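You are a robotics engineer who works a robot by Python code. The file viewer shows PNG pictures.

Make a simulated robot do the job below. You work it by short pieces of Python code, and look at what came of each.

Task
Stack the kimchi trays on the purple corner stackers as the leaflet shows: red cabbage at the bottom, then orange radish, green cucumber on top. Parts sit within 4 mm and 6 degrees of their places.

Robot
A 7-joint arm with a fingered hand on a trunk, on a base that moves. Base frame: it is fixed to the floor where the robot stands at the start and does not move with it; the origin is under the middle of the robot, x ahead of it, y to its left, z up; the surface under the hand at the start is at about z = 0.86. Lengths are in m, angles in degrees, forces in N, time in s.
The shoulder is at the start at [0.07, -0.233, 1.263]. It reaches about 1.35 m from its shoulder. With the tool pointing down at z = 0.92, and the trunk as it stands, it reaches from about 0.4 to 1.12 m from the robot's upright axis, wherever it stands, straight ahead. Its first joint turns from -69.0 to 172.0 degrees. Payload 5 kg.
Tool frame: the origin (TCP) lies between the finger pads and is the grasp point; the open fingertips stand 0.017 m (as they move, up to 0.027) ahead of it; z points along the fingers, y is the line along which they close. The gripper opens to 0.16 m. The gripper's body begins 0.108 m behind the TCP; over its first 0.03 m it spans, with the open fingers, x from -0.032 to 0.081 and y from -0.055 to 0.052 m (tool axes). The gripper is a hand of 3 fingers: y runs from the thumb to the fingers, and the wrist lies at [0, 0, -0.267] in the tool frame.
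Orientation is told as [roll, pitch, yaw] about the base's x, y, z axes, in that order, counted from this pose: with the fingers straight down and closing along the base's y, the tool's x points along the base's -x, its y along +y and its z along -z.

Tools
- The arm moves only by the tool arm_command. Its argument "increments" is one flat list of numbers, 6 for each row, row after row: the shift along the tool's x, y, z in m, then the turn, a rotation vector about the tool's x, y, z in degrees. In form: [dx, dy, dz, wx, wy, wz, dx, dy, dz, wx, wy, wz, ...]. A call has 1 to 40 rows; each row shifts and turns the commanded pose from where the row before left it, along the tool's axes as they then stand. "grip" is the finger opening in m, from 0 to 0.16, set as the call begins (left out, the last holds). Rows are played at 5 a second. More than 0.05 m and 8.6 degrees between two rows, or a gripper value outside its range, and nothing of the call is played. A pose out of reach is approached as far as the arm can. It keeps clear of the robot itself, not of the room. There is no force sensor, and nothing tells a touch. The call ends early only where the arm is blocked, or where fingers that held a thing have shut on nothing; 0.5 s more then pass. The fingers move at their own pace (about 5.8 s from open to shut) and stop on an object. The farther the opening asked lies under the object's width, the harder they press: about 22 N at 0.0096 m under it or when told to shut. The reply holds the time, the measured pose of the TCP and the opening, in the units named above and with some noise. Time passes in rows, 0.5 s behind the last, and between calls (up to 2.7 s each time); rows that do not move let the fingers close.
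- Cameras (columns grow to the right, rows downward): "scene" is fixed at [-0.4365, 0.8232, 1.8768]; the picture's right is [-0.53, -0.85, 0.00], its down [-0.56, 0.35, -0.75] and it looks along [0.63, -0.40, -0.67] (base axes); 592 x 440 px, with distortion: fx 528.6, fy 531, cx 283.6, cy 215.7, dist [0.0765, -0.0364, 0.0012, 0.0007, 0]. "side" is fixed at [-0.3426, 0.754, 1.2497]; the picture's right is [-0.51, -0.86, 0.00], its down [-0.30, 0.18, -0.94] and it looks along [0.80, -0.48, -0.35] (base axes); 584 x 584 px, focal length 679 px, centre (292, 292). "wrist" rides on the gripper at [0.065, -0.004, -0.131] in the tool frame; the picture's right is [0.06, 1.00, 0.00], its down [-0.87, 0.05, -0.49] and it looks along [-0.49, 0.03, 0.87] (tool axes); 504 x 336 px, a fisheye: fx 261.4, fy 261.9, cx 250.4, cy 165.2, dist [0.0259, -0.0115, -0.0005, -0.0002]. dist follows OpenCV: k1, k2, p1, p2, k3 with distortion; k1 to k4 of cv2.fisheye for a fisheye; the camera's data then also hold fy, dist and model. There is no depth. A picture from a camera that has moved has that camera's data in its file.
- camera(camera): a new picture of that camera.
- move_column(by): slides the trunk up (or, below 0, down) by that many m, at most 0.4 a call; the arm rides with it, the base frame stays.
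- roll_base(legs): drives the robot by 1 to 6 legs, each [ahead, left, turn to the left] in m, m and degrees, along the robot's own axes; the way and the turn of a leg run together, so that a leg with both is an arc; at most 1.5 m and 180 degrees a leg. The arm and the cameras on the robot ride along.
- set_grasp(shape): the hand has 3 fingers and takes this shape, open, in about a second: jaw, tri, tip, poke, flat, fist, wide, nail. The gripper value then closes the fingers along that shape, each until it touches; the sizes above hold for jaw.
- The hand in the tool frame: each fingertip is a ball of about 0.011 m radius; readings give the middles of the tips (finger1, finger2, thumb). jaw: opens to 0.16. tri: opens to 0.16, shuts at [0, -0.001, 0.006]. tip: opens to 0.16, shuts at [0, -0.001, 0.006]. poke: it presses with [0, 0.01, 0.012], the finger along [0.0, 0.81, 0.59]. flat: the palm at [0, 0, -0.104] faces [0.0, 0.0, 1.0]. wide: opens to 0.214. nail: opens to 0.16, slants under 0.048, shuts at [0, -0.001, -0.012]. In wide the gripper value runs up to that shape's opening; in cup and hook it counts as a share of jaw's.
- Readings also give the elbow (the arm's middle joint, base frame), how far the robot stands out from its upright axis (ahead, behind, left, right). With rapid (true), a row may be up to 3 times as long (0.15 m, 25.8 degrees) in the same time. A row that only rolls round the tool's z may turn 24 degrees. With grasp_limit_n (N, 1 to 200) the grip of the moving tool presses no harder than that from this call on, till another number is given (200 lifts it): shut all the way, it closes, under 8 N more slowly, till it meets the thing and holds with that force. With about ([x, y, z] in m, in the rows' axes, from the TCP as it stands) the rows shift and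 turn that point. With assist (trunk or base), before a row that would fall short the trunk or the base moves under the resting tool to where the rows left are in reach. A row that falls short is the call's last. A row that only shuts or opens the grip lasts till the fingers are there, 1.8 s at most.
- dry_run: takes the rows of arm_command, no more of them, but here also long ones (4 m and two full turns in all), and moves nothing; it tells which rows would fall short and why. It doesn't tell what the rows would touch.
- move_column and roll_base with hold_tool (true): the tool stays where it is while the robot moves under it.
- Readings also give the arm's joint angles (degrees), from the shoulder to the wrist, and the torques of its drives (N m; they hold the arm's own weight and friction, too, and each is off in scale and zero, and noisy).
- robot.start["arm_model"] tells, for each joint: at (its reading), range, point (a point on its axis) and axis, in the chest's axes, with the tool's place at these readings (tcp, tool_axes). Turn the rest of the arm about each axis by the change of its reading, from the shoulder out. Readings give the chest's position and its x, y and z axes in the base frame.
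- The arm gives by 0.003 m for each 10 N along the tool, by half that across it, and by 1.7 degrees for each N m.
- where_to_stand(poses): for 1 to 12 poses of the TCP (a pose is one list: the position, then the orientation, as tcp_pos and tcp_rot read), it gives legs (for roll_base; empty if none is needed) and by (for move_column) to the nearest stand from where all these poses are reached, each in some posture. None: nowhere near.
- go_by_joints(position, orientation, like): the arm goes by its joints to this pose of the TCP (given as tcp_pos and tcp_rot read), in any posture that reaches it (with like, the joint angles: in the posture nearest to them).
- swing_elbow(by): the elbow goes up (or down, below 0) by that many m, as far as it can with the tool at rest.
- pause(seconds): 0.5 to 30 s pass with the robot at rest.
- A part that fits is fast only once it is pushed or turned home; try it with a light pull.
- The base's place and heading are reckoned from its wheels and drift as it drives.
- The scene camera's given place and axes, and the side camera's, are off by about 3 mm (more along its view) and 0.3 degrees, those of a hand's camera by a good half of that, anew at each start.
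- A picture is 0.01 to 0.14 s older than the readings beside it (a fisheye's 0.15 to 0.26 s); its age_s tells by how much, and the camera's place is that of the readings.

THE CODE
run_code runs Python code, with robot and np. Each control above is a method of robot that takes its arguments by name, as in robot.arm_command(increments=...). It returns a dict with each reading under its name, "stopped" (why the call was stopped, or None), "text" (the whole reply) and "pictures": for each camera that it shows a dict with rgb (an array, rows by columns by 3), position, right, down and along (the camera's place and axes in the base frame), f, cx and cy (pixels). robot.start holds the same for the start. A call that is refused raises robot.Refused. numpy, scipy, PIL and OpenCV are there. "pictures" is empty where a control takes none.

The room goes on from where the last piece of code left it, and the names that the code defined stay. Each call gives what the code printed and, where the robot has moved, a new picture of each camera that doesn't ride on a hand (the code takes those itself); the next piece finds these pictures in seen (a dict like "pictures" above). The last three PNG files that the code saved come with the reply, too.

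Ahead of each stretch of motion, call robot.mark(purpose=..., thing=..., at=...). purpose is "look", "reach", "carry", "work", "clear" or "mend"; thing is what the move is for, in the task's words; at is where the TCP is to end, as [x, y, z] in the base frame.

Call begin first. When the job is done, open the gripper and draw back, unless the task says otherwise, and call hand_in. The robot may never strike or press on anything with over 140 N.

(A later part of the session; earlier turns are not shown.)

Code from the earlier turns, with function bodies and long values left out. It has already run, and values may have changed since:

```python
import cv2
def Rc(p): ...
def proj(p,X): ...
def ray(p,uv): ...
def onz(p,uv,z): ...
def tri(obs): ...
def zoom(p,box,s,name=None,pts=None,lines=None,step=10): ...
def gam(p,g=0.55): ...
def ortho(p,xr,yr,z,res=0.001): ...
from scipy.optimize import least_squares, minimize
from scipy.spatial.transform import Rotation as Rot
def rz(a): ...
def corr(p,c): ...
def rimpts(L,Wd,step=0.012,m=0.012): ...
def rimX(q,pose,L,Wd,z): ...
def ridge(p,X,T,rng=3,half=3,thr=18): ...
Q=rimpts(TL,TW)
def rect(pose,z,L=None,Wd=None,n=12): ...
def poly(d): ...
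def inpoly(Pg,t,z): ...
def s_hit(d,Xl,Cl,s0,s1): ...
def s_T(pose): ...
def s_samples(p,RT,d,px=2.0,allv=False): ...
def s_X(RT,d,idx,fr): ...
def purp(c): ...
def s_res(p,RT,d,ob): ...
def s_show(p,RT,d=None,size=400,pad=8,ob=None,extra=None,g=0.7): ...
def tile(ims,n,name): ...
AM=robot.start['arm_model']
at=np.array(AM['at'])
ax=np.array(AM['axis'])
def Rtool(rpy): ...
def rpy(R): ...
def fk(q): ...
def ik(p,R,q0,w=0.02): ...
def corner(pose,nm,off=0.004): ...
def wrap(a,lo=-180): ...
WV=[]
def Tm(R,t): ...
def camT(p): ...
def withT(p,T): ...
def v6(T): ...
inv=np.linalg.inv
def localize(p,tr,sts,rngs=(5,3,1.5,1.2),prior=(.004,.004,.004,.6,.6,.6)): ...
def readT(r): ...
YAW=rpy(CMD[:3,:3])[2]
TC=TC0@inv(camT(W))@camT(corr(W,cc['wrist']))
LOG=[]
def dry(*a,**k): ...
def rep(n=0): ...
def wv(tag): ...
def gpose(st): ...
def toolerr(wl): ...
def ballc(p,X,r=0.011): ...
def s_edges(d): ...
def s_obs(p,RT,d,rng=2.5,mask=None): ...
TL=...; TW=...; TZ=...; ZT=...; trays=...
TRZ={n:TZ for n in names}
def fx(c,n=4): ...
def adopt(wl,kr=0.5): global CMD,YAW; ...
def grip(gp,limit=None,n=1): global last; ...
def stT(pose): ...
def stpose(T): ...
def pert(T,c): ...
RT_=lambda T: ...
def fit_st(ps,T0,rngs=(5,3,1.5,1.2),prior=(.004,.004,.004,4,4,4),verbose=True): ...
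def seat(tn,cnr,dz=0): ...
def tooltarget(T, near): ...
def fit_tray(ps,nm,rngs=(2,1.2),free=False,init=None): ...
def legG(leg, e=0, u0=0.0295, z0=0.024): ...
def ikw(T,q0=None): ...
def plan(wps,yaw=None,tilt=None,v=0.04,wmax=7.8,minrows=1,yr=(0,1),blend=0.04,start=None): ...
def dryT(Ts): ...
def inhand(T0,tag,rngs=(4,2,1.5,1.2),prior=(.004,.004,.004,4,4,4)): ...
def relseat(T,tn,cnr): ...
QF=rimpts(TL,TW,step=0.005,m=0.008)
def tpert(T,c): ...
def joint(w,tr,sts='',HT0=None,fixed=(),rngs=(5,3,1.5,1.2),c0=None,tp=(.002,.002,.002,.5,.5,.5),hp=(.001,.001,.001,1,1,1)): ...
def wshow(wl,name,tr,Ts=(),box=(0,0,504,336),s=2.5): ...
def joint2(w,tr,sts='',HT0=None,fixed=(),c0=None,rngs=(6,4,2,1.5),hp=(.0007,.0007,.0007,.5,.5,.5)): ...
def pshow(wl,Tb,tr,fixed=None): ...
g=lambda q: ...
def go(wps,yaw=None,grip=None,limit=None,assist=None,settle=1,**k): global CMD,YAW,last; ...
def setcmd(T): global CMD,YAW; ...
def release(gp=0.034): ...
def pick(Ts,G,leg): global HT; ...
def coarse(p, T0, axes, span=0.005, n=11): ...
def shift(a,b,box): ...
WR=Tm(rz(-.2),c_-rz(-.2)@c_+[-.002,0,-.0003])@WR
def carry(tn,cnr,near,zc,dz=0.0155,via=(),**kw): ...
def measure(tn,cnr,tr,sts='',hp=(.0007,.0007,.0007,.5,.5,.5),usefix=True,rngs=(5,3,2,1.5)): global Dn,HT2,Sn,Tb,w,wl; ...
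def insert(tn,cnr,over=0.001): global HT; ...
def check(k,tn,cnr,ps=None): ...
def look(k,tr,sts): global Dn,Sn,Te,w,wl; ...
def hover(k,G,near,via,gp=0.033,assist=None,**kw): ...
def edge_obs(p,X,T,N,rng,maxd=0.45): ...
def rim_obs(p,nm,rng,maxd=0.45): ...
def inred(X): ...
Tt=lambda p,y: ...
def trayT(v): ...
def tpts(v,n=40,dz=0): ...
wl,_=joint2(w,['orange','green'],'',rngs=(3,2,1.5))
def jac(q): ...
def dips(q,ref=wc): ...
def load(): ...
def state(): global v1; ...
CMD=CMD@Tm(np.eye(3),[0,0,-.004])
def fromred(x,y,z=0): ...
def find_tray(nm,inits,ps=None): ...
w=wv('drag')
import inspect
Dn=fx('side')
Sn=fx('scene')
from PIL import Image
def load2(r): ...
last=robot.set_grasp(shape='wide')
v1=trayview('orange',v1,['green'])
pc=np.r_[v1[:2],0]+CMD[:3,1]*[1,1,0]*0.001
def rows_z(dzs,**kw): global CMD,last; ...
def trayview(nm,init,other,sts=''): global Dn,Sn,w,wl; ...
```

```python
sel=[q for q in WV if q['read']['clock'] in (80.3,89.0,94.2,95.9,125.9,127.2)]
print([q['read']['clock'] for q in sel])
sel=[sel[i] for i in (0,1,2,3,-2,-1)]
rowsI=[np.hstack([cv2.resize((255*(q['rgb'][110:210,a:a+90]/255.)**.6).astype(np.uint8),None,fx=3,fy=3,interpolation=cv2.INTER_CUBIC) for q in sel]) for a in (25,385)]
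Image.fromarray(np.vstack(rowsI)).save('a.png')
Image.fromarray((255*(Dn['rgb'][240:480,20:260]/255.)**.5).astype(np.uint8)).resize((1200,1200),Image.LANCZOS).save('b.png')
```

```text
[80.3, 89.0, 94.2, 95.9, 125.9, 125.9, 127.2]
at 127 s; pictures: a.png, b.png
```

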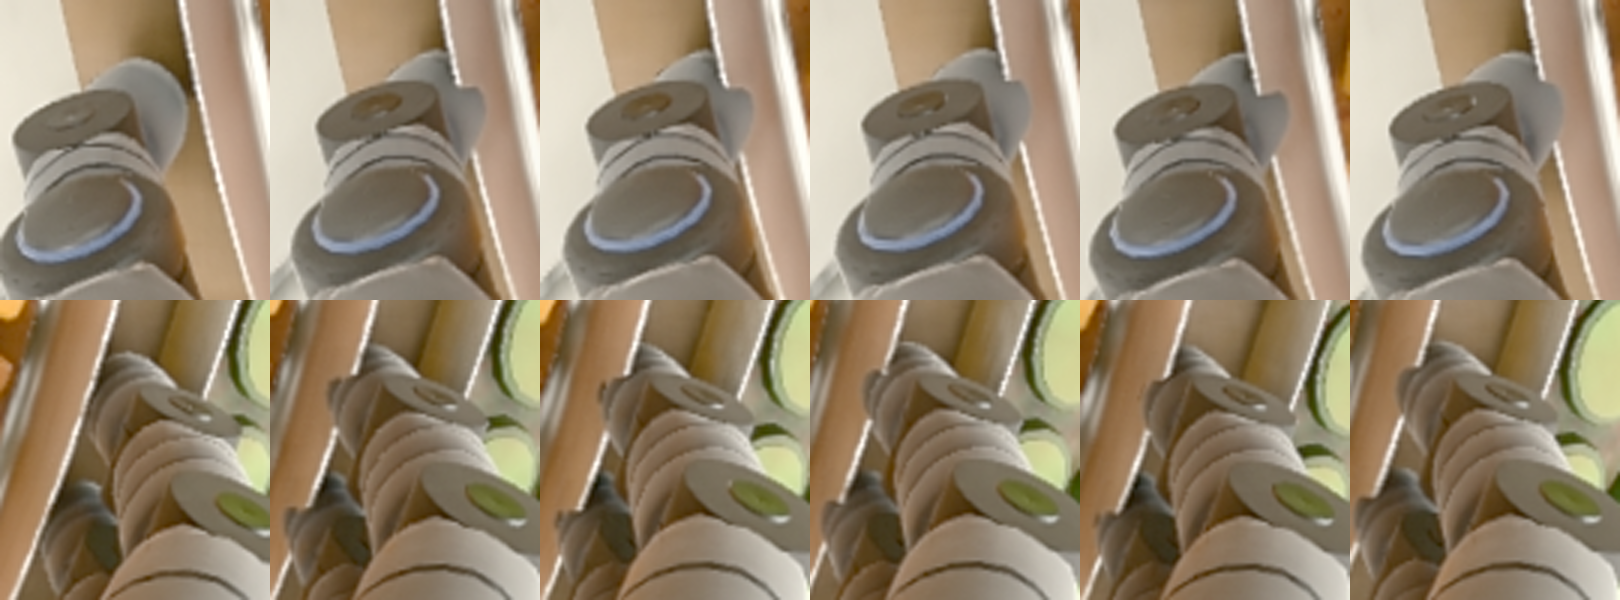

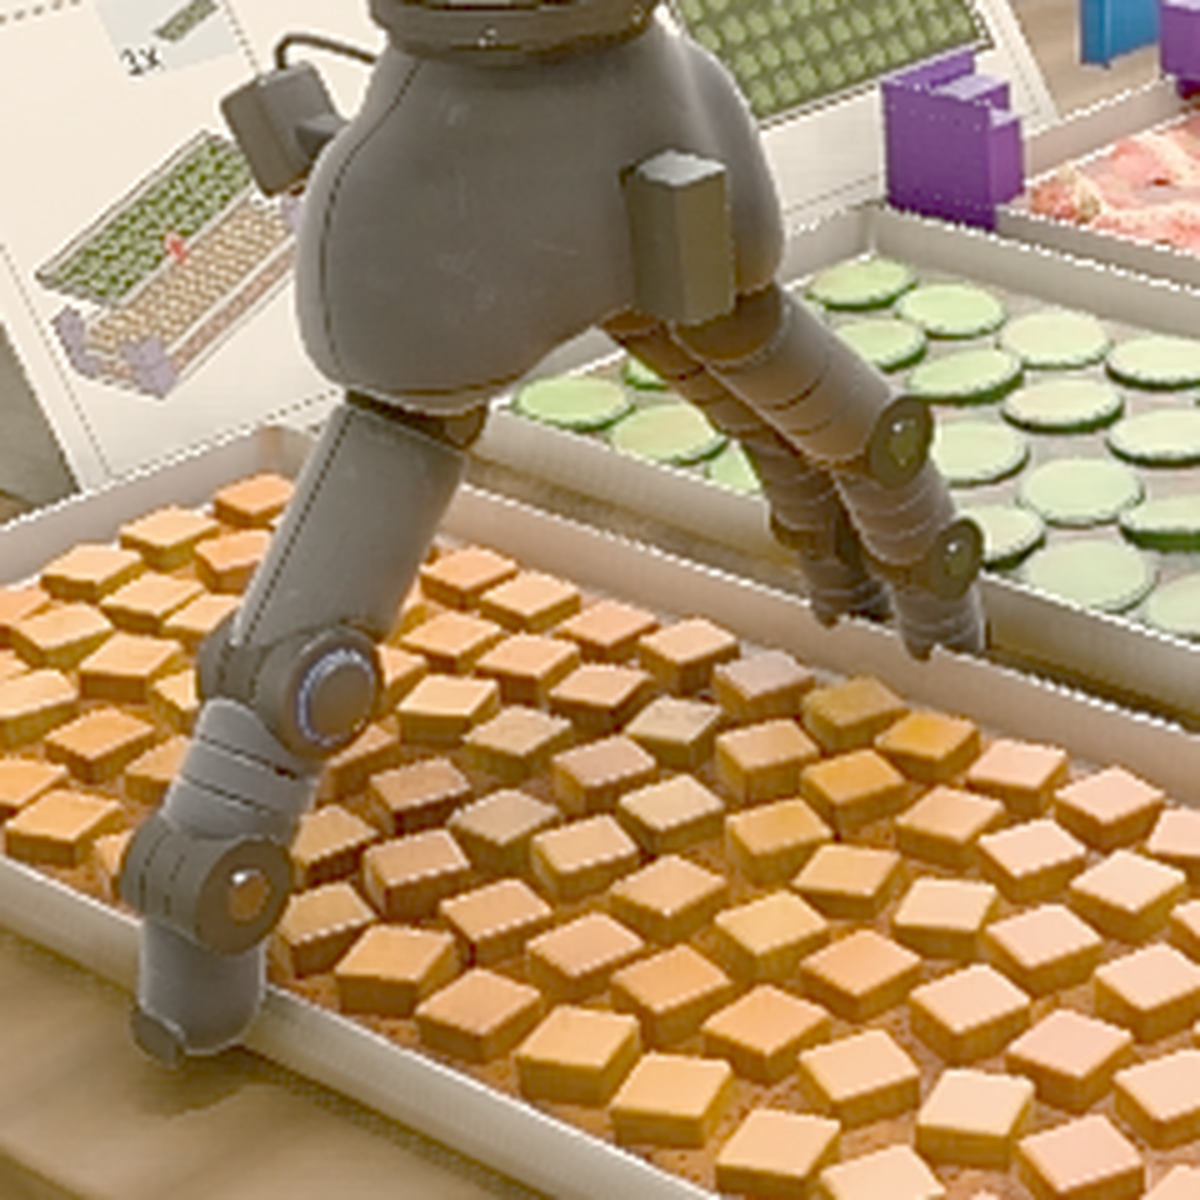

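```python
robot.mark(purpose='mend',thing='orange radish tray',at=CMD[:3,3].tolist())
import io,contextlib
def quiet(f,*a,**k):
    with contextlib.redirect_stdout(io.StringIO()): return f(*a,**k)
def brief(tag=''):
    global v1
    v1=quiet(trayview,'orange',v1,['green']);d=dips(w);dep=(v1[3]-(camT(wl)@inv(TC))[2,3])*1e3
    print(tag,'t',last['clock'],'load',load(),'depth',round(dep,2),'dips',d,'gap',last['finger_gap'],(np.array(last['fingertips'])[:,1:]*1e3).round(1).ravel())
for lim in (200,19,16,13,10):
    quiet(grip,0,lim,2);brief(lim)
```

```text
200 t 127.7 load [ 0.5  1.5 11.1] depth 3.97 dips [-3.16  1.24  0.19  0.11] gap 0.1897 [ 101.    -1.4  102.1   -2.  -104.8   -4.2]
19 t 128.4 load [0.7 2.1 9.2] depth 3.46 dips [-3.04  1.21 -0.1   0.  ] gap 0.1897 [ 102.2   -1.5  102.1   -2.  -105.7   -3.9]
16 t 129.1 load [0.2 2.1 8.1] depth 3.36 dips [-3.77  1.5  -0.05  0.18] gap 0.1897 [ 101.7   -0.3  102.1   -2.  -105.7   -3.9]
13 t 130.0 load [0.3 2.3 4. ] depth 2.58 dips [-5.12  1.95 -0.9   0.02] gap 0.1913 [ 101.7   -0.3  102.1   -2.  -105.9   -5.3]
10 t 130.7 load [-0.6  3.7  2.4] depth 0.81 dips [-3.18  1.33 -1.55 -0.25] gap 0.1909 [ 101.7   -0.3  102.1   -2.  -105.7   -4.4]
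at 131 s; pictures: scene, side
```

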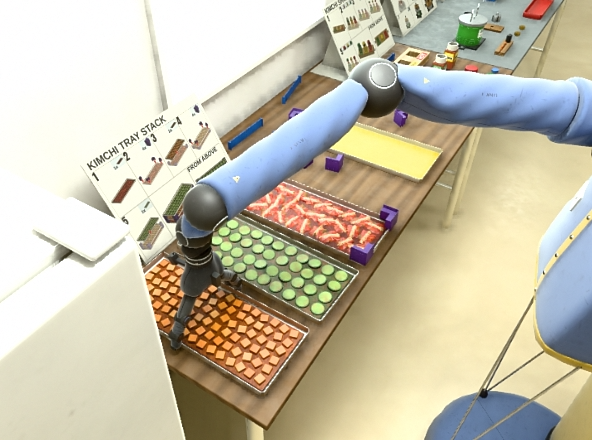

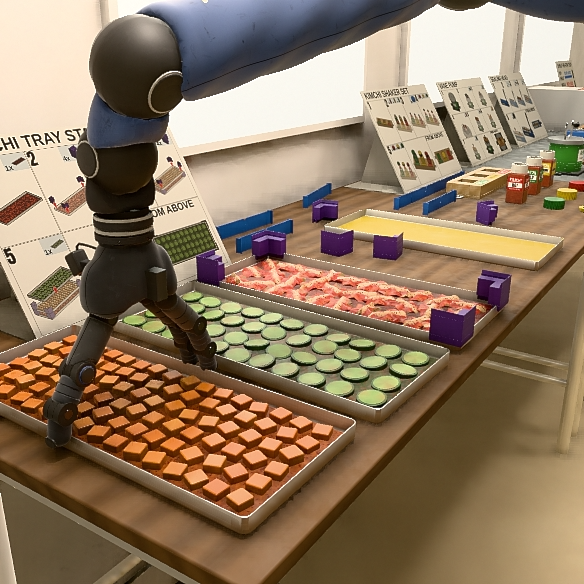

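```python
rr=trays['red'];RF=Tm(rz(rr[2]),[rr[0],rr[1],ZT]);RFi=inv(RF)
HL,HW,HH=0.2275,0.095,0.0192
Ry=lambda a:Rot.from_rotvec([0,np.radians(a),0]).as_matrix();Rx=lambda a:Rot.from_rotvec([np.radians(a),0,0]).as_matrix()
def TB(v): return RFi@trayT(v)@Tm(np.eye(3),[0,0,-HH])      # bottom-centre pose of a tray in the red frame
def TV(T):
    W_=RF@T@Tm(np.eye(3),[0,0,HH]);q=stpose(W_);t=rz(q[3]).T@np.r_[q[4:6],0];return np.array([q[0],q[1],q[3],q[2],t[0],t[1]])
def GT(d,dep=0.010,dy=0): return Tm(Rtool([0,0,180]),[d,dy,HH-dep])
def lowpose(xl,yl,b,th): return Tm(rz(b)@Ry(th),[xl,yl,0])@Tm(np.eye(3),[-HL,0,0])
def rows_of(Ts,T=None):
    T=CMD if T is None else T;rows=[]
    for T2 in Ts: d=v6(inv(T)@T2);d[:3]/=1000;rows.append(d);T=T2
    return np.array(rows)
def timed(fn,v=0.025,wmax=5,ramp=3.0,minrows=1):
    u=np.linspace(0,1,301);Ts=[fn(k) for k in u]
    c=[0]
    for A_,B_ in zip(Ts[:-1],Ts[1:]):
        d=v6(inv(A_)@B_);c.append(c[-1]+max(np.linalg.norm(d[:3])/1000/v,np.linalg.norm(d[3:])/wmax)+1e-9)
    n=minrows
    while True:
        wt=np.minimum(1,np.minimum(np.arange(n)+.6,np.arange(n)[::-1]+.6)/ramp)
        if wt.sum()>=c[-1]: break
        n+=1
    us=np.interp(np.cumsum(wt)/wt.sum()*c[-1],c,u);us[-1]=1
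    return [fn(k) for k in us]
def run(Ts,settle=1,**kw):
    global CMD,YAW,last
    rows=np.vstack([rows_of(Ts),np.zeros((settle,6))])
    for i in range(0,len(rows),40):
        last=robot.arm_command(increments=rows[i:i+40].ravel().tolist(),**kw)
        if last['stopped']: print(last['text']);CMD=WR@readT(last);YAW=tooltarget(CMD,YAW)[1];raise RuntimeError('stopped')
    for T in Ts: setcmd(T)
    rep(len(rows))
To=TB(v1);print(To,TV(To)-v1);Tgn=TB(np.r_[trays['green'],TZ,0,0]);print(Tgn)
lo=To@[HL,0,0,1];b0=v1[2]-rr[2]
from scipy.interpolate import PchipInterpolator
def trailer(lo,us,ss,bs,ths):
    u=np.linspace(0,1,401);s=PchipInterpolator(us,ss)(u);b=PchipInterpolator(us,bs)(u);t=PchipInterpolator(us,ths)(u)
    ds=np.r_[0,np.diff(s)];x=lo[0]-np.cumsum(ds*np.cos(np.radians(b)));y=lo[1]-np.cumsum(ds*np.sin(np.radians(b)))
    return lambda k:[np.interp(k,u,a) for a in (x,y,b,t)]
fA=trailer(lo,[0,.15,.3,.45,.6,.8,1],[0,.06,.135,.195,.22,.22,.22],[b0,-4,-3,6,22,41,59],[2.5,8,12,14,14,14,13])
for k in np.linspace(0,1,11):
    T=lowpose(*fA(k));print(np.round(fA(k),3),'cog',T[:3,3].round(3),'hand',(T@GT(-.195))[:3,3].round(3))
Ts=[RF@To@GT(-.195)]+[RF@lowpose(*fA(k))@GT(-.195) for k in np.linspace(0,1,16)]
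print(robot.dry_run(increments=rows_of(Ts).ravel().tolist())['text'])
```

```text
[[ 1.      0.0077  0.0012  0.0115]
 [-0.0077  1.      0.0002  0.4446]
 [-0.0012 -0.0002  1.      0.0002]
 [ 0.      0.      0.      1.    ]] [ 0.  0.  0.  0.  0. -0.]
[[ 0.9995  0.03    0.     -0.0003]
 [-0.03    0.9995  0.      0.2185]
 [ 0.      0.      1.     -0.    ]
 [ 0.      0.      0.      1.    ]]
[ 0.239  0.443 -0.443  2.5  ] cog [0.012 0.445 0.01 ] hand [-0.183  0.446  0.028]
[ 0.201  0.444 -3.51   6.351] cog [-0.025  0.458  0.025] hand [-0.218  0.47   0.056]
[ 0.155  0.447 -3.874  9.526] cog [-0.069  0.463  0.038] hand [-0.259  0.475  0.079]
[ 0.104  0.451 -3.    12.   ] cog [-0.118  0.462  0.047] hand [-0.307  0.472  0.097]
[ 0.06   0.451  2.093 13.679] cog [-0.161  0.443  0.054] hand [-0.348  0.436  0.109]
[ 0.033  0.448 10.735 14.   ] cog [-0.184  0.407  0.055] hand [-0.368  0.373  0.111]
[ 0.02   0.445 22.    14.   ] cog [-0.185  0.362  0.055] hand [-0.358  0.292  0.111]
[ 0.02   0.445 31.709 14.   ] cog [-0.168  0.329  0.055] hand [-0.327  0.231  0.111]
[ 0.02   0.445 41.    14.   ] cog [-0.147  0.3    0.055] hand [-0.288  0.178  0.111]
[ 0.02   0.445 50.123 13.688] cog [-0.122  0.275  0.054] hand [-0.242  0.132  0.109]
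[ 0.02   0.445 59.    13.   ] cog [-0.094  0.255  0.051] hand [-0.191  0.094  0.104]
every row is in reach
fingertips at the last pose, as now bent (base frame): [[0.388, 0.167, 0.964], [0.385, 0.137, 0.97], [0.179, 0.173, 0.97]]
at 131 s; pictures: scene, side
```

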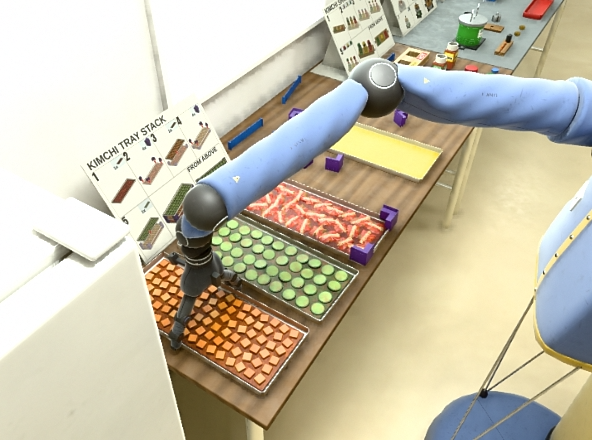

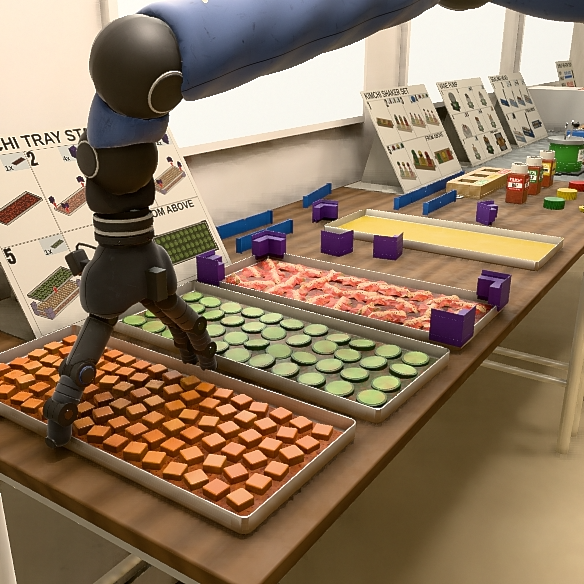

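```python
To=TB(np.r_[v1[:3],TZ,0,0]);dA=-0.195
Gw=RF@To@GT(dA,0.0103)
robot.mark(purpose='reach',thing='orange radish tray',at=Gw[:3,3].tolist())
rows,Ts,y=plan([Gw[:3,3]],v1[2]+180,tilt=(0,0),v=0.04)
run([CMD]+Ts,settle=2,grip=0.2,grasp_limit_n=200)
TQ0=np.array(last['joint torques'][:6]);v1=trayview('orange',v1,['green']);print(np.round(toolerr(wl),2))
print('hand in tray',v6(inv(RF@To@GT(dA,0.0103))@camT(wl)@inv(TC)))
wshow(wl,'a.png',['orange','green'],[],s=2)
```

```text
11 rows t 133.6 cmd [0.1403 0.4753 0.8669] 204.26 read-cmd [0.5 3.1 0.2 0.  0.  0.1] gap 0.1989 
  q [102.6, -14.0, -109.8, 80.6, -69.4, 15.4, -73.7] tq [48.52, 7.49, 17.41, -2.89, -0.38, 0.05, 0.74] trunk 0.288
tray orange [ 0.3178  0.5554 24.2046  0.8776  0.0296  0.0753] n [76, 64] med 0.09 inl 0.97
joint [(80, 0.23, 1.0), (24, 0.21, 1.0)] 
  tool [ 0.21 -0.97  0.74 -0.03 -0.11  0.35] hand [0. 0. 0. 0. 0. 0.]
rim above tcp 9.9
[ 0.21 -0.97  0.74 -0.03 -0.11  0.35]
hand in tray [-0.2106  0.9675 -0.7393 -0.0707  0.0865 -0.3509]
at 134 s; pictures: scene, side, a.png
```

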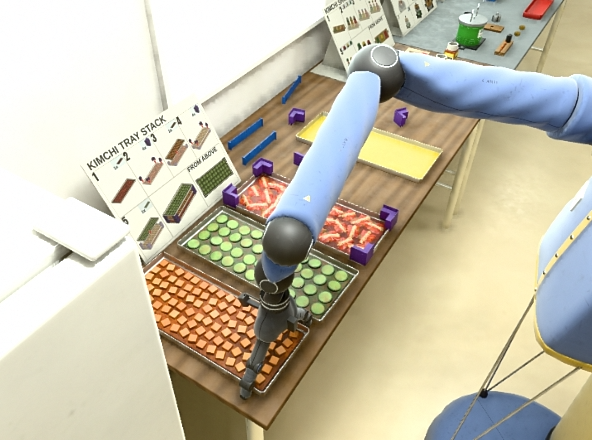

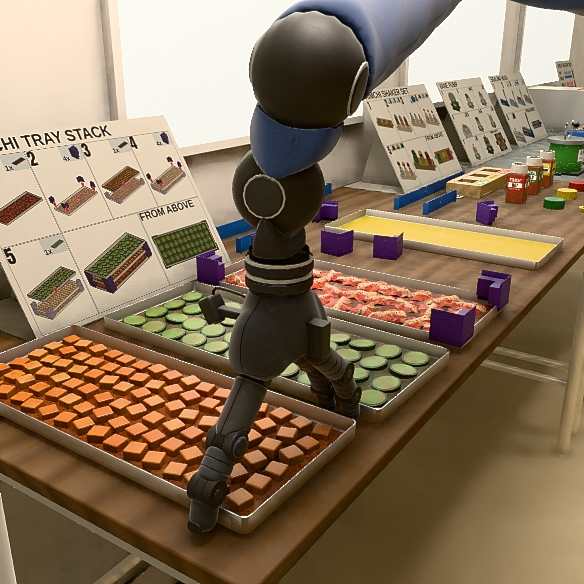

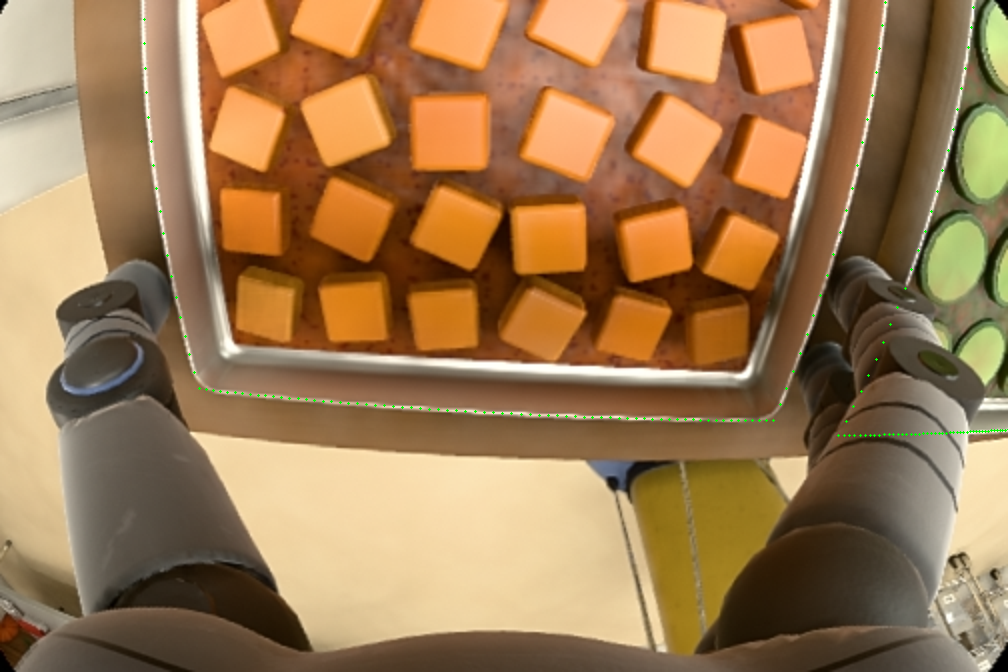

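```python
adopt(wl,0.0)
To=TB(np.r_[v1[:3],TZ,0,0]);lo=To@[HL,0,0,1];b0=v1[2]-rr[2];GA=inv(RF@To)@CMD
def handin(v,G0,w_=None):
    # tool pose in the tray's bottom frame, from the wrist picture of its rim
    w_=w_ or w;X,Tn=rimX(Q,[0,0,0],TL,TW,HH);Qf=np.linspace(Q.min(),Q.max(),len(Q)*2);X,Tn=rimX(QF,[0,0,0],TL,TW,HH)
    c=np.zeros(6);pf=lambda c:G0@Tm(Rot.from_rotvec(np.radians(c[3:])).as_matrix(),c[:3])
    for rg in (6,4,3,2,1.5):
        o,n=ridge(withT(w_,pf(c)@TC),X,Tn,rng=rg);ok=~np.isnan(o[:,0])
        s=least_squares(lambda c:np.r_[((proj(withT(w_,pf(c)@TC),X[ok])-o[ok])*n[ok]).sum(1)/.4,c/[.003,.003,.003,2,2,2]],c,loss='cauchy',f_scale=max(1,rg/1.2),x_scale='jac');c=s.x
    return pf(c),int(ok.sum()),round(float(np.median(abs(s.fun))),2)
def held(nm,G0,init=None,show=True):
    global w,Dn,Sn,vT,Gm
    w=wv('held '+nm);Dn=fx('side');Sn=fx('scene')
    Gm,n,med=handin(None,G0)
    M=CMD.copy();M[2,3]=(WR@readT(last))[2,3]-0.0003
    v=TV(RFi@M@inv(Gm)) if init is None else init
    vT=fit_tray([Dn,Sn],nm,free=True,init=v,rngs=(4,3,2,1.2));T=TB(vT)
    print('hand in tray: x %.1f y %.1f depth %.1f'%(Gm[0,3]*1e3,Gm[1,3]*1e3,(HH-Gm[2,3])*1e3),'rot',np.degrees(Rot.from_matrix(Gm[:3,:3]@GT(0)[:3,:3].T).as_rotvec()).round(2),(n,med),'load',load())
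    print('cog',T[:3,3].round(4),'beta',round(vT[2]-rr[2],2),'corners NL,NR,FL,FR',[(T@[a*HL,b*HW,0,1]*1e3)[:3].round(1).tolist() for a,b in((-1,1),(-1,-1),(1,1),(1,-1))])
    print('tool - cmd',np.round(np.r_[((RF@T@Gm)[:3,3]-CMD[:3,3])*1e3,np.degrees(Rot.from_matrix((RF@T@Gm)[:3,:3]@CMD[:3,:3].T).as_rotvec())],2))
robot.mark(purpose='carry',thing='orange radish tray',at=(RF@[-0.19,0.09,0.066,1])[:3].tolist())
grip(0,200)
run(timed(lambda k:RF@lowpose(lo[0],lo[1],b0,3*k)@GA,v=0.007),settle=2)
held('orange',GA)
```

```text
adopt [ 0.21 -0.97  0.74 -0.03 -0.11  0.35]
1 rows t 134.6 cmd [0.1405 0.4744 0.8677] 204.26 read-cmd [-0.3  3.3  0.9 -0.1 -0.   0.1] gap 0.1932 
  q [102.6, -13.9, -109.8, 80.6, -69.4, 15.5, -73.8] tq [47.75, 6.31, 17.67, -2.16, 0.25, 0.17, 0.81] trunk 0.288
None [[0.0155, 0.1036, -0.0028], [-0.0152, 0.1042, -0.0032], [-0.0003, -0.1049, -0.0042]]
8 rows t 136.3 cmd [0.1415 0.4748 0.8898] 204.26 read-cmd [ 1.   4.2  1.  -0.1 -0.   0.1] gap 0.1933 
  q [103.5, -13.2, -108.4, 79.4, -70.5, 19.3, -75.6] tq [55.02, 8.94, 20.2, -4.23, -0.43, 0.14, 0.68] trunk 0.288
tray orange [ 0.3189  0.5564 24.194   0.8899 -0.0157  3.1167] n [72, 61] med 0.09 inl 0.96
hand in tray: x -195.0 y -1.3 depth 8.5 rot [-0.15  0.14  0.37] (69, 0.15) load [ 0.3 -0.1  8.7]
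cog [0.0116 0.4451 0.0127] beta -0.51 corners NL,NR,FL,FR [[-214.7, 542.1, 25.0], [-216.4, 352.1, 25.1], [239.6, 538.1, 0.3], [237.9, 348.1, 0.3]]
tool - cmd [-0.13  0.39  2.22 -0.24  0.17  0.31]
at 136 s; pictures: scene, side
```

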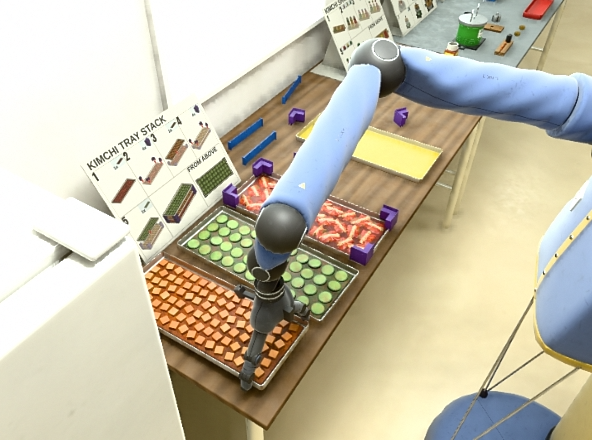

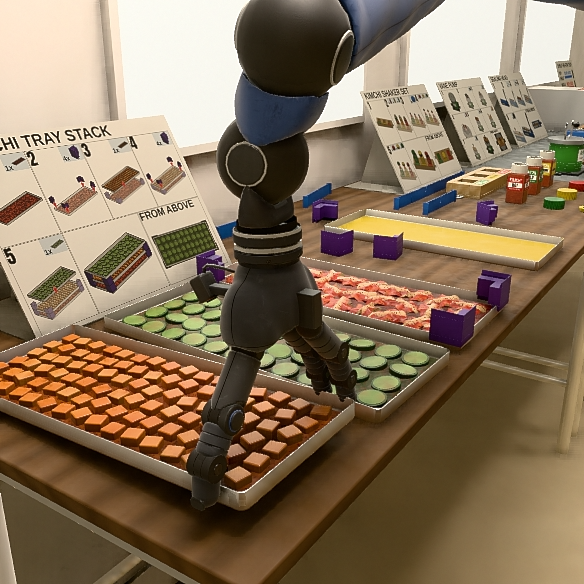

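```python
last=robot.pause(seconds=1.0);rep();held('orange',GA)
print(AM)
print(len(LOG),[(r['clock'],r['trunk travel left (down, up)'][1]) for C,r in LOG][::4])
```

```text
0 rows t 137.3 cmd [0.1415 0.4748 0.8898] 204.26 read-cmd [ 0.9  4.2  0.9 -0.1 -0.   0.1] gap 0.1933 
  q [103.5, -13.2, -108.4, 79.4, -70.5, 19.4, -75.6] tq [53.93, 9.31, 20.77, -3.91, -0.22, 0.14, 0.73] trunk 0.288
tray orange [ 0.3188  0.5564 24.2032  0.8899 -0.015   3.1073] n [69, 57] med 0.09 inl 0.96
hand in tray: x -195.1 y -1.2 depth 8.5 rot [-0.16  0.13  0.38] (60, 0.09) load [-0.1  0.3  8.5]
cog [0.0116 0.4451 0.0127] beta -0.5 corners NL,NR,FL,FR [[-214.8, 542.1, 25.0], [-216.4, 352.1, 25.0], [239.5, 538.2, 0.3], [237.9, 348.2, 0.4]]
tool - cmd [-0.2   0.41  2.19 -0.24  0.16  0.33]
{'at': [118.91, 23.58, -100.52, 106.9, -83.72, 25.41, 82.28], 'range': [[-66.0, 170.0], [-23.0, 147.0], [-147.0, 147.0], [2.0, 144.0], [-84.0, 84.0], [-115.0, 115.0], [-172.0, 172.0]], 'point': [[0.0642, -0.1419, 0.0012], [0.0642, -0.2298, 0.0015], [0.199, -0.297, 0.0769], [0.5299, -0.4198, 0.2541], [0.6403, -0.0094, 0.2275], [0.6811, -0.0152, 0.1428], [0.6816, -0.0154, 0.0878]], 'axis': [[0.0, -1.0, 0.0027], [0.4875, -0.0024, -0.8731], [0.8002, -0.3988, 0.4479], [-0.4155, 0.1697, 0.8936], [0.8914, -0.1197, 0.4372], [0.1346, 0.9909, -0.0033], [0.0084, -0.0045, -1.0]], 'slides': [False, False, False, False, False, False, False], 'tcp': [0.6833, -0.0164, -0.124], 'tool_axes': [[-1.0, 0.0002, -0.0084], [0.0002, 1.0, -0.0045], [0.0084, -0.0045, -1.0]]}
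77 [(7.3, 0.287), (17.9, 0.287), (25.4, 0.287), (31.5, 0.287), (35.9, 0.287), (47.3, 0.287), (54.7, 0.287), (64.0, 0.287), (77.4, 0.287), (83.1, 0.287), (86.9, 0.287), (91.4, 0.287), (95.9, 0.287), (101.1, 0.287), (106.8, 0.287), (114.0, 0.288), (123.3, 0.288), (127.7, 0.288), (130.7, 0.288), (137.3, 0.288)]
at 137 s; pictures: scene, side
```

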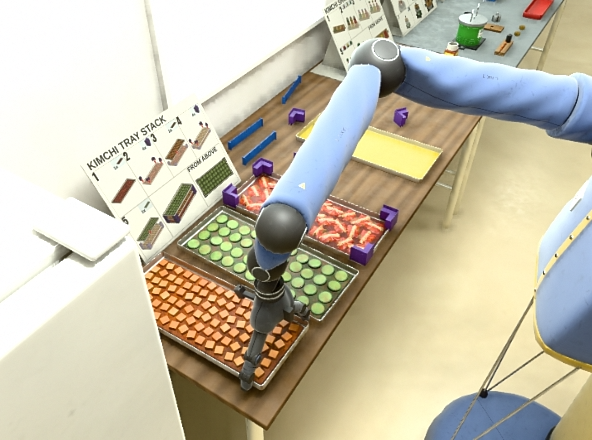

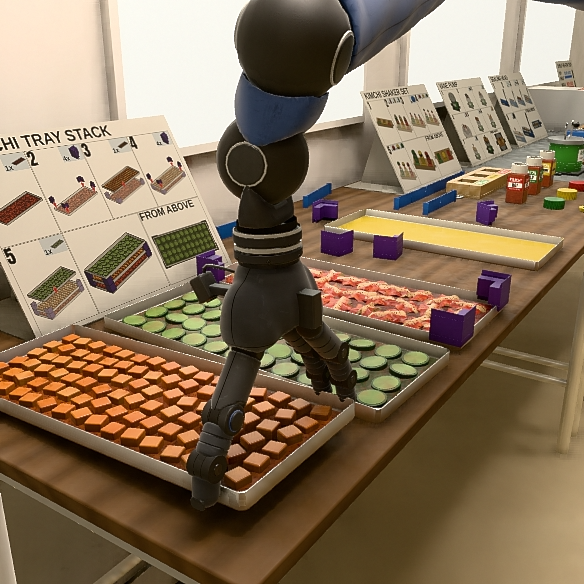

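```python
def greg(q):
    R=np.eye(3);Rs=Rot.from_rotvec(ax*np.radians(np.array(q)-at)[:,None]).as_matrix();A_=[];RL=[]
    for i in range(7): A_.append(R@ax[i]);R=R@Rs[i];RL.append(R)
    Y=np.zeros((7,21))
    for j in range(7):
        for i in range(j,7): Y[j,3*i:3*i+3]=np.cross([0,0,1],A_[j])@RL[i]
    return Y
free=[r for C,r in LOG if r['clock']<81 or r['clock'] in (84.2,85.1,91.4,92.2,98.0,98.9,103.7,104.6,119.4,120.3,123.3,124.5,133.6)]
Ys=np.array([greg(r['joint angles']) for r in free]);tq=np.array([r['joint torques'] for r in free]);sg7=np.array([.6,.4,.3,.3,.07,.06,.05])
s=least_squares(lambda c:np.r_[((Ys@c[:21]*(1+c[21:28])+c[28:]-tq)/sg7).ravel(),c[:21]/50,c[21:28]/.04,c[28:]/3],np.zeros(35),loss='soft_l1');GP=s.x
rs_=Ys@GP[:21]*(1+GP[21:28])+GP[28:]-tq;print(len(free),rs_.std(0),GP[21:])
def load(r=None,full=False):
    r=r or last;q=r['joint angles'];e=(np.array(r['joint torques'])-GP[28:])/(1+GP[21:28])-greg(q)@GP[:21]
    J=jac(q)/sg7[:,None];pr=np.diag([1/30]*3+[1/.4]*3)
    f=np.linalg.lstsq(np.vstack([J,pr]),np.r_[e/sg7,np.zeros(6)],rcond=None)[0]
    Rt=rz(rpy((WR@readT(r))[:3,:3])[2]+180).T
    return np.round(np.r_[Rt@f[:3],Rt@f[3:]],2)
for C,r in LOG[-44:]: print(r['clock'],load(r))
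```

```text
48 [1.0008 0.4454 0.5239 0.3533 0.1843 0.1313 0.0274] [ 0.0082  0.0147 -0.0292  0.0061 -0.0036 -0.0008  0.0001 -0.6659  0.8157  1.202   2.7702 -0.411   0.1038  0.7499]
78.3 [ 0.53  0.6   0.03 -0.26  0.12 -0.02]
80.3 [ 0.6   0.96 -0.58 -0.33  0.21  0.02]
81.6 [ 0.91  1.12 -2.58 -0.19  0.01  0.02]
83.1 [-1.4  -0.16  8.64 -0.37  0.15 -0.  ]
84.2 [-0.31 -0.36  0.46  0.09 -0.12 -0.01]
85.1 [-0.62 -0.2   0.72  0.14 -0.23 -0.03]
86.1 [ 0.26 -0.37 -2.4  -0.33  0.21 -0.02]
86.9 [ 0.16 -0.34 -2.12 -0.26  0.06 -0.01]
87.7 [ 0.35 -0.38 -2.26 -0.27  0.18  0.02]
89.0 [ 0.81  0.57 12.65 -0.32  0.1   0.03]
90.3 [ 1.24  0.79 10.72  0.09 -0.08 -0.03]
91.4 [-0.45  0.01  0.3  -0.06 -0.18 -0.04]
92.2 [-0.43 -0.13  1.08  0.13 -0.15 -0.01]
93.2 [-0.25  0.13 -2.55  0.19 -0.2  -0.02]
94.2 [ 0.45  0.93 -2.75 -0.34  0.04 -0.  ]
95.9 [-0.54 -0.11 11.35 -0.53  0.08  0.  ]
96.8 [-1.05 -0.57 10.22 -0.23  0.02 -0.01]
98.0 [ 0.58  0.19 -0.1  -0.01  0.11 -0.01]
98.9 [-0.29 -0.48  0.56  0.18 -0.12 -0.  ]
101.1 [  1.85   0.59 -11.2   -0.17   0.03   0.05]
102.6 [ 0.75  0.32  4.79  0.14 -0.1  -0.04]
103.7 [-0.5  -0.38 -0.41  0.12 -0.2  -0.02]
104.6 [-0.23  0.36 -0.   -0.   -0.12 -0.04]
106.8 [ 1.77  0.44  4.82  0.13  0.03 -0.03]
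107.7 [ 1.57 -0.25 -3.99  0.17 -0.08 -0.01]
108.7 [ 2.54  0.34 -4.57 -0.18  0.12  0.03]
110.3 [ -3.12  18.23 -11.37  -2.74  -0.39  -0.05]
114.0 [  1.53  -6.84 -10.99  -0.06   0.03   0.01]
116.7 [  0.92  -7.24 -11.39  -0.55   0.17   0.01]
119.4 [0.06 0.01 0.38 0.03 0.05 0.01]
120.3 [-0.43 -0.66  1.14  0.23 -0.06 -0.01]
123.3 [ 0.13  0.19 -0.22 -0.1   0.12  0.01]
124.5 [-0.05 -0.   -0.88  0.11 -0.08 -0.05]
125.9 [ 1.53  0.98 -8.58 -0.22  0.24  0.04]
127.2 [ 0.13  0.74 11.47  0.14 -0.14 -0.01]
127.7 [ 1.6   1.59 10.92 -0.19  0.22  0.  ]
128.4 [ 1.16  1.39  9.28  0.06 -0.04 -0.  ]
129.1 [ 0.83  1.4   8.11  0.13  0.01 -0.02]
130.0 [ 0.23  1.58  4.28  0.11 -0.23 -0.04]
130.7 [ 1.19  4.25  2.47 -0.34  0.09  0.04]
133.6 [ 0.35  0.9  -0.4  -0.39  0.1   0.  ]
134.6 [-0.98  1.75 -1.9  -0.14  0.01 -0.06]
136.3 [ 0.59  0.67  7.86 -0.44  0.04  0.09]
137.3 [ 0.04  0.17  7.8  -0.04 -0.02  0.02]
at 137 s; pictures: none, as the robot has not moved
```

```python
fA=trailer(lo,[0,.15,.3,.45,.6,.8,1],[0,.06,.135,.195,.22,.22,.22],[b0,-3,-2,6,22,41,59],[3,8,12,14,14,14,13])
Ts=timed(lambda k:RF@lowpose(*fA(k))@GA,v=0.021,wmax=3.2,ramp=4)
print(len(Ts),fA(1))
run(Ts,settle=2);held('orange',Gm)
for nm in ['green','red']: fit_tray([Dn,Sn],nm,free=True)
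Image.fromarray(w['rgb']).resize((1008,672),Image.LANCZOS).save('a.png')
```

```text
33 [np.float64(0.019500864200553858), np.float64(0.4423154974125705), np.float64(59.0), np.float64(13.0)]
35 rows t 145.1 cmd [0.2825 0.1496 0.9624] 263.75 read-cmd [ 0.7  3.8 -0.6 -0.1 -0.  -0.4] gap 0.1932 
  q [117.1, 13.5, -116.0, 114.7, -71.2, 26.0, -132.3] tq [49.91, 3.41, 19.22, -4.74, -0.54, 0.32, 0.57] trunk 0.288
tray orange [ 0.3067  0.3392 83.6465  0.9274 -0.0483 12.5798] n [89, 76] med 0.09 inl 0.89
hand in tray: x -194.8 y -1.0 depth 8.3 rot [-0.05  0.61  0.15] (72, 0.24) load [3.2  0.06 7.59 0.18 0.28 0.13]
cog [-0.0913  0.2493  0.0507] beta 58.95 corners NL,NR,FL,FR [[-287.3, 108.1, 100.2], [-124.5, 10.1, 100.3], [-58.1, 488.5, 1.1], [104.6, 390.5, 1.2]]
tool - cmd [ 3.95 -1.25 -0.65 -0.2  -0.05  0.06]
tray green [ 0.4014  0.3454 22.9466  0.8773 -0.0008 -0.0126] n [54, 65] med 0.09 inl 0.96
tray red [ 0.4938  0.1463 24.8584  0.8769 -0.0161 -0.0362] n [43, 49] med 0.09 inl 0.91
at 145 s; pictures: scene, side, a.png
```

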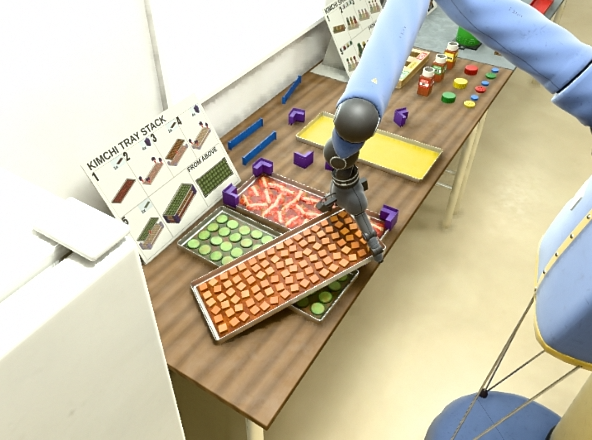

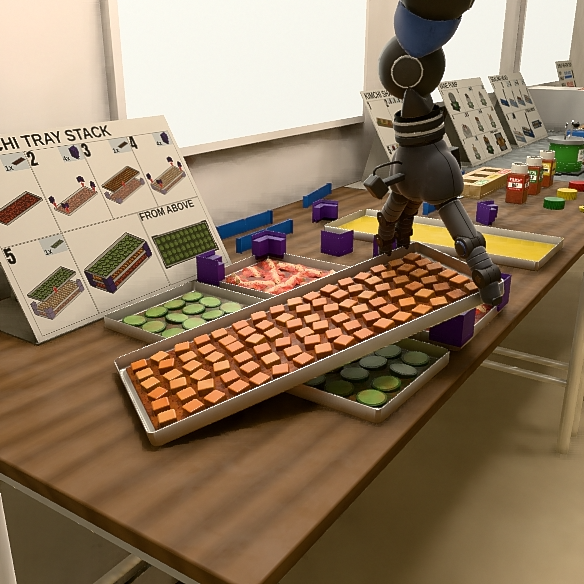

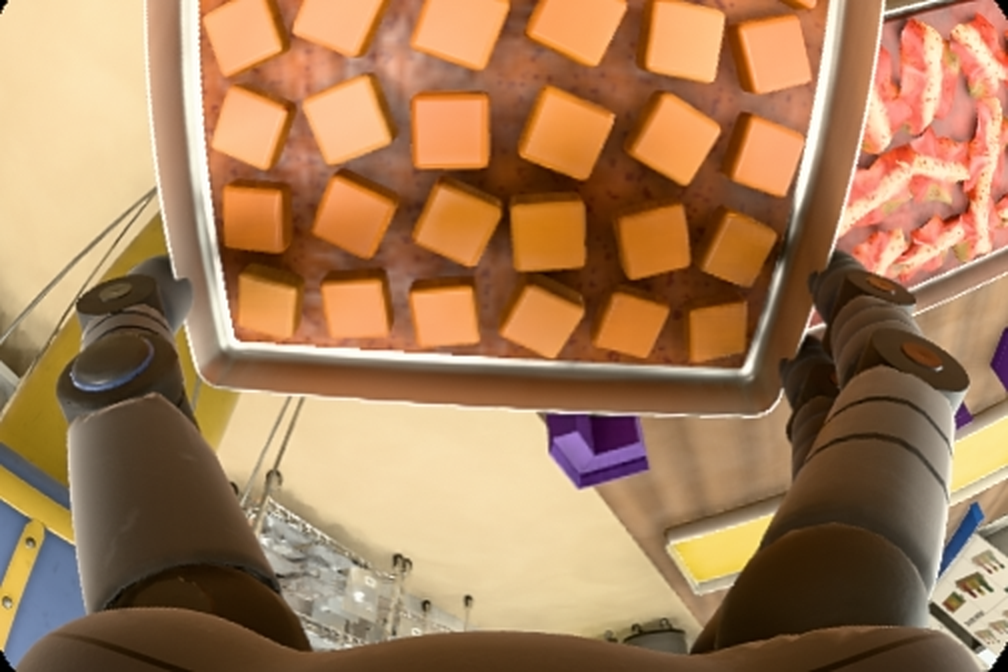

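```python
def adoptH(kz=1):
    global CMD
    e=(RF@TB(vT)@Gm)[:3,3]-CMD[:3,3];CMD=CMD.copy();CMD[:3,3]+=e*[1,1,kz]
def about(p,a,deg):
    R=Rot.from_rotvec(np.array(a)/np.linalg.norm(a)*np.radians(deg)).as_matrix();p=np.array(p)[:3];return Tm(R,p-R@p)
def lipsL(sx,sy,z):
    X,Y=0.2317-.0006,0.0992-.0006
    return np.array([[sx*(X-t),sy*Y,z,1] for t in np.linspace(0,.0454,6)]+[[sx*X,sy*(Y-t),z,1] for t in np.linspace(0,.0454,6)])
def under(T,P):
    L=P@inv(T).T;ok=(abs(L[:,0])<HL)&(abs(L[:,1])<HW)
    return (None if not ok.any() else np.round(L[ok][np.argmax(L[ok,2]),:3]*1e3,1))
adoptH();T0_=TB(vT);G_=inv(RF@T0_)@CMD
cl=T0_@[HL,HW,0,1];cr=T0_@[HL,-HW,0,1];ex=T0_[:3,0]
pg_=cr[:3]-ex*(cr[1]-0.312)/ex[1];print(pg_)
T1_=about(cl,cl[:3]-cr[:3],-0.7)@T0_;pg_[2]=0.020
axs=cl[:3]-pg_
for a in np.arange(0,9,.05):
    u_=under(about(cl,axs,-a)@T1_,lipsL(-1,1,.0557))
    if u_[2]>2.0: break
print(a,u_);aR=a
fL=lambda k:about(cl,axs,-aR*max(0,(k-.12)/.88))@about(cl,cl[:3]-cr[:3],-0.7*min(1,k/.12))@T0_
print(TV(fL(1)))
run(timed(lambda k:RF@fL(k)@G_,v=0.008,wmax=1.5),settle=2);held('orange',Gm);print(under(TB(vT),lipsL(-1,1,.0557)))
def crop(p,P,r=40,s=8,g=.6):
    u=proj(p,(RF@np.r_[P,1])[None,:3])[0];x,y=int(u[0]),int(u[1]);im=np.pad(p['rgb'],((r,r),(r,r),(0,0)))[y:y+2*r,x:x+2*r]
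    return cv2.resize((255*(im/255.)**g).astype(np.uint8),None,fx=s,fy=s,interpolation=cv2.INTER_CUBIC)
Image.fromarray(np.hstack([crop(p,[-.21,.08,.04],50,7) for p in (Dn,Sn)])).save('a.png')
```

```text
[0.0573 0.312  0.0217]
5.550000000000001 [-176.1    3.6    2.2]
[ 0.3056  0.3343 83.8905  0.9095 -2.4742  6.9043]
10 rows t 147.2 cmd [0.2858 0.1409 0.9248] 263.99 read-cmd [-3.6  6.3  1.8  0.1  0.2 -0.1] gap 0.1933 
  q [115.0, 15.5, -116.5, 119.5, -68.3, 16.0, -128.8] tq [44.38, 1.7, 16.11, -0.71, -0.62, 0.44, 0.49] trunk 0.288
tray orange [ 0.3055  0.337  83.7607  0.9106 -2.3407  7.4872] n [92, 72] med 0.1 inl 0.92
hand in tray: x -194.9 y -0.9 depth 8.6 rot [-0.01  0.03  0.21] (74, 0.25) load [-0.49  0.91  0.06 -0.03  0.13  0.25]
cog [-0.0918  0.2488  0.0336] beta 59.06 corners NL,NR,FL,FR [[-289.8, 104.2, 59.4], [-126.8, 7.1, 67.1], [-56.9, 490.5, 0.1], [106.2, 393.4, 7.8]]
tool - cmd [-0.68  2.8   2.71 -0.18  0.12 -0.03]
[-178.5    2.9   -1. ]
at 147 s; pictures: scene, side, a.png
```

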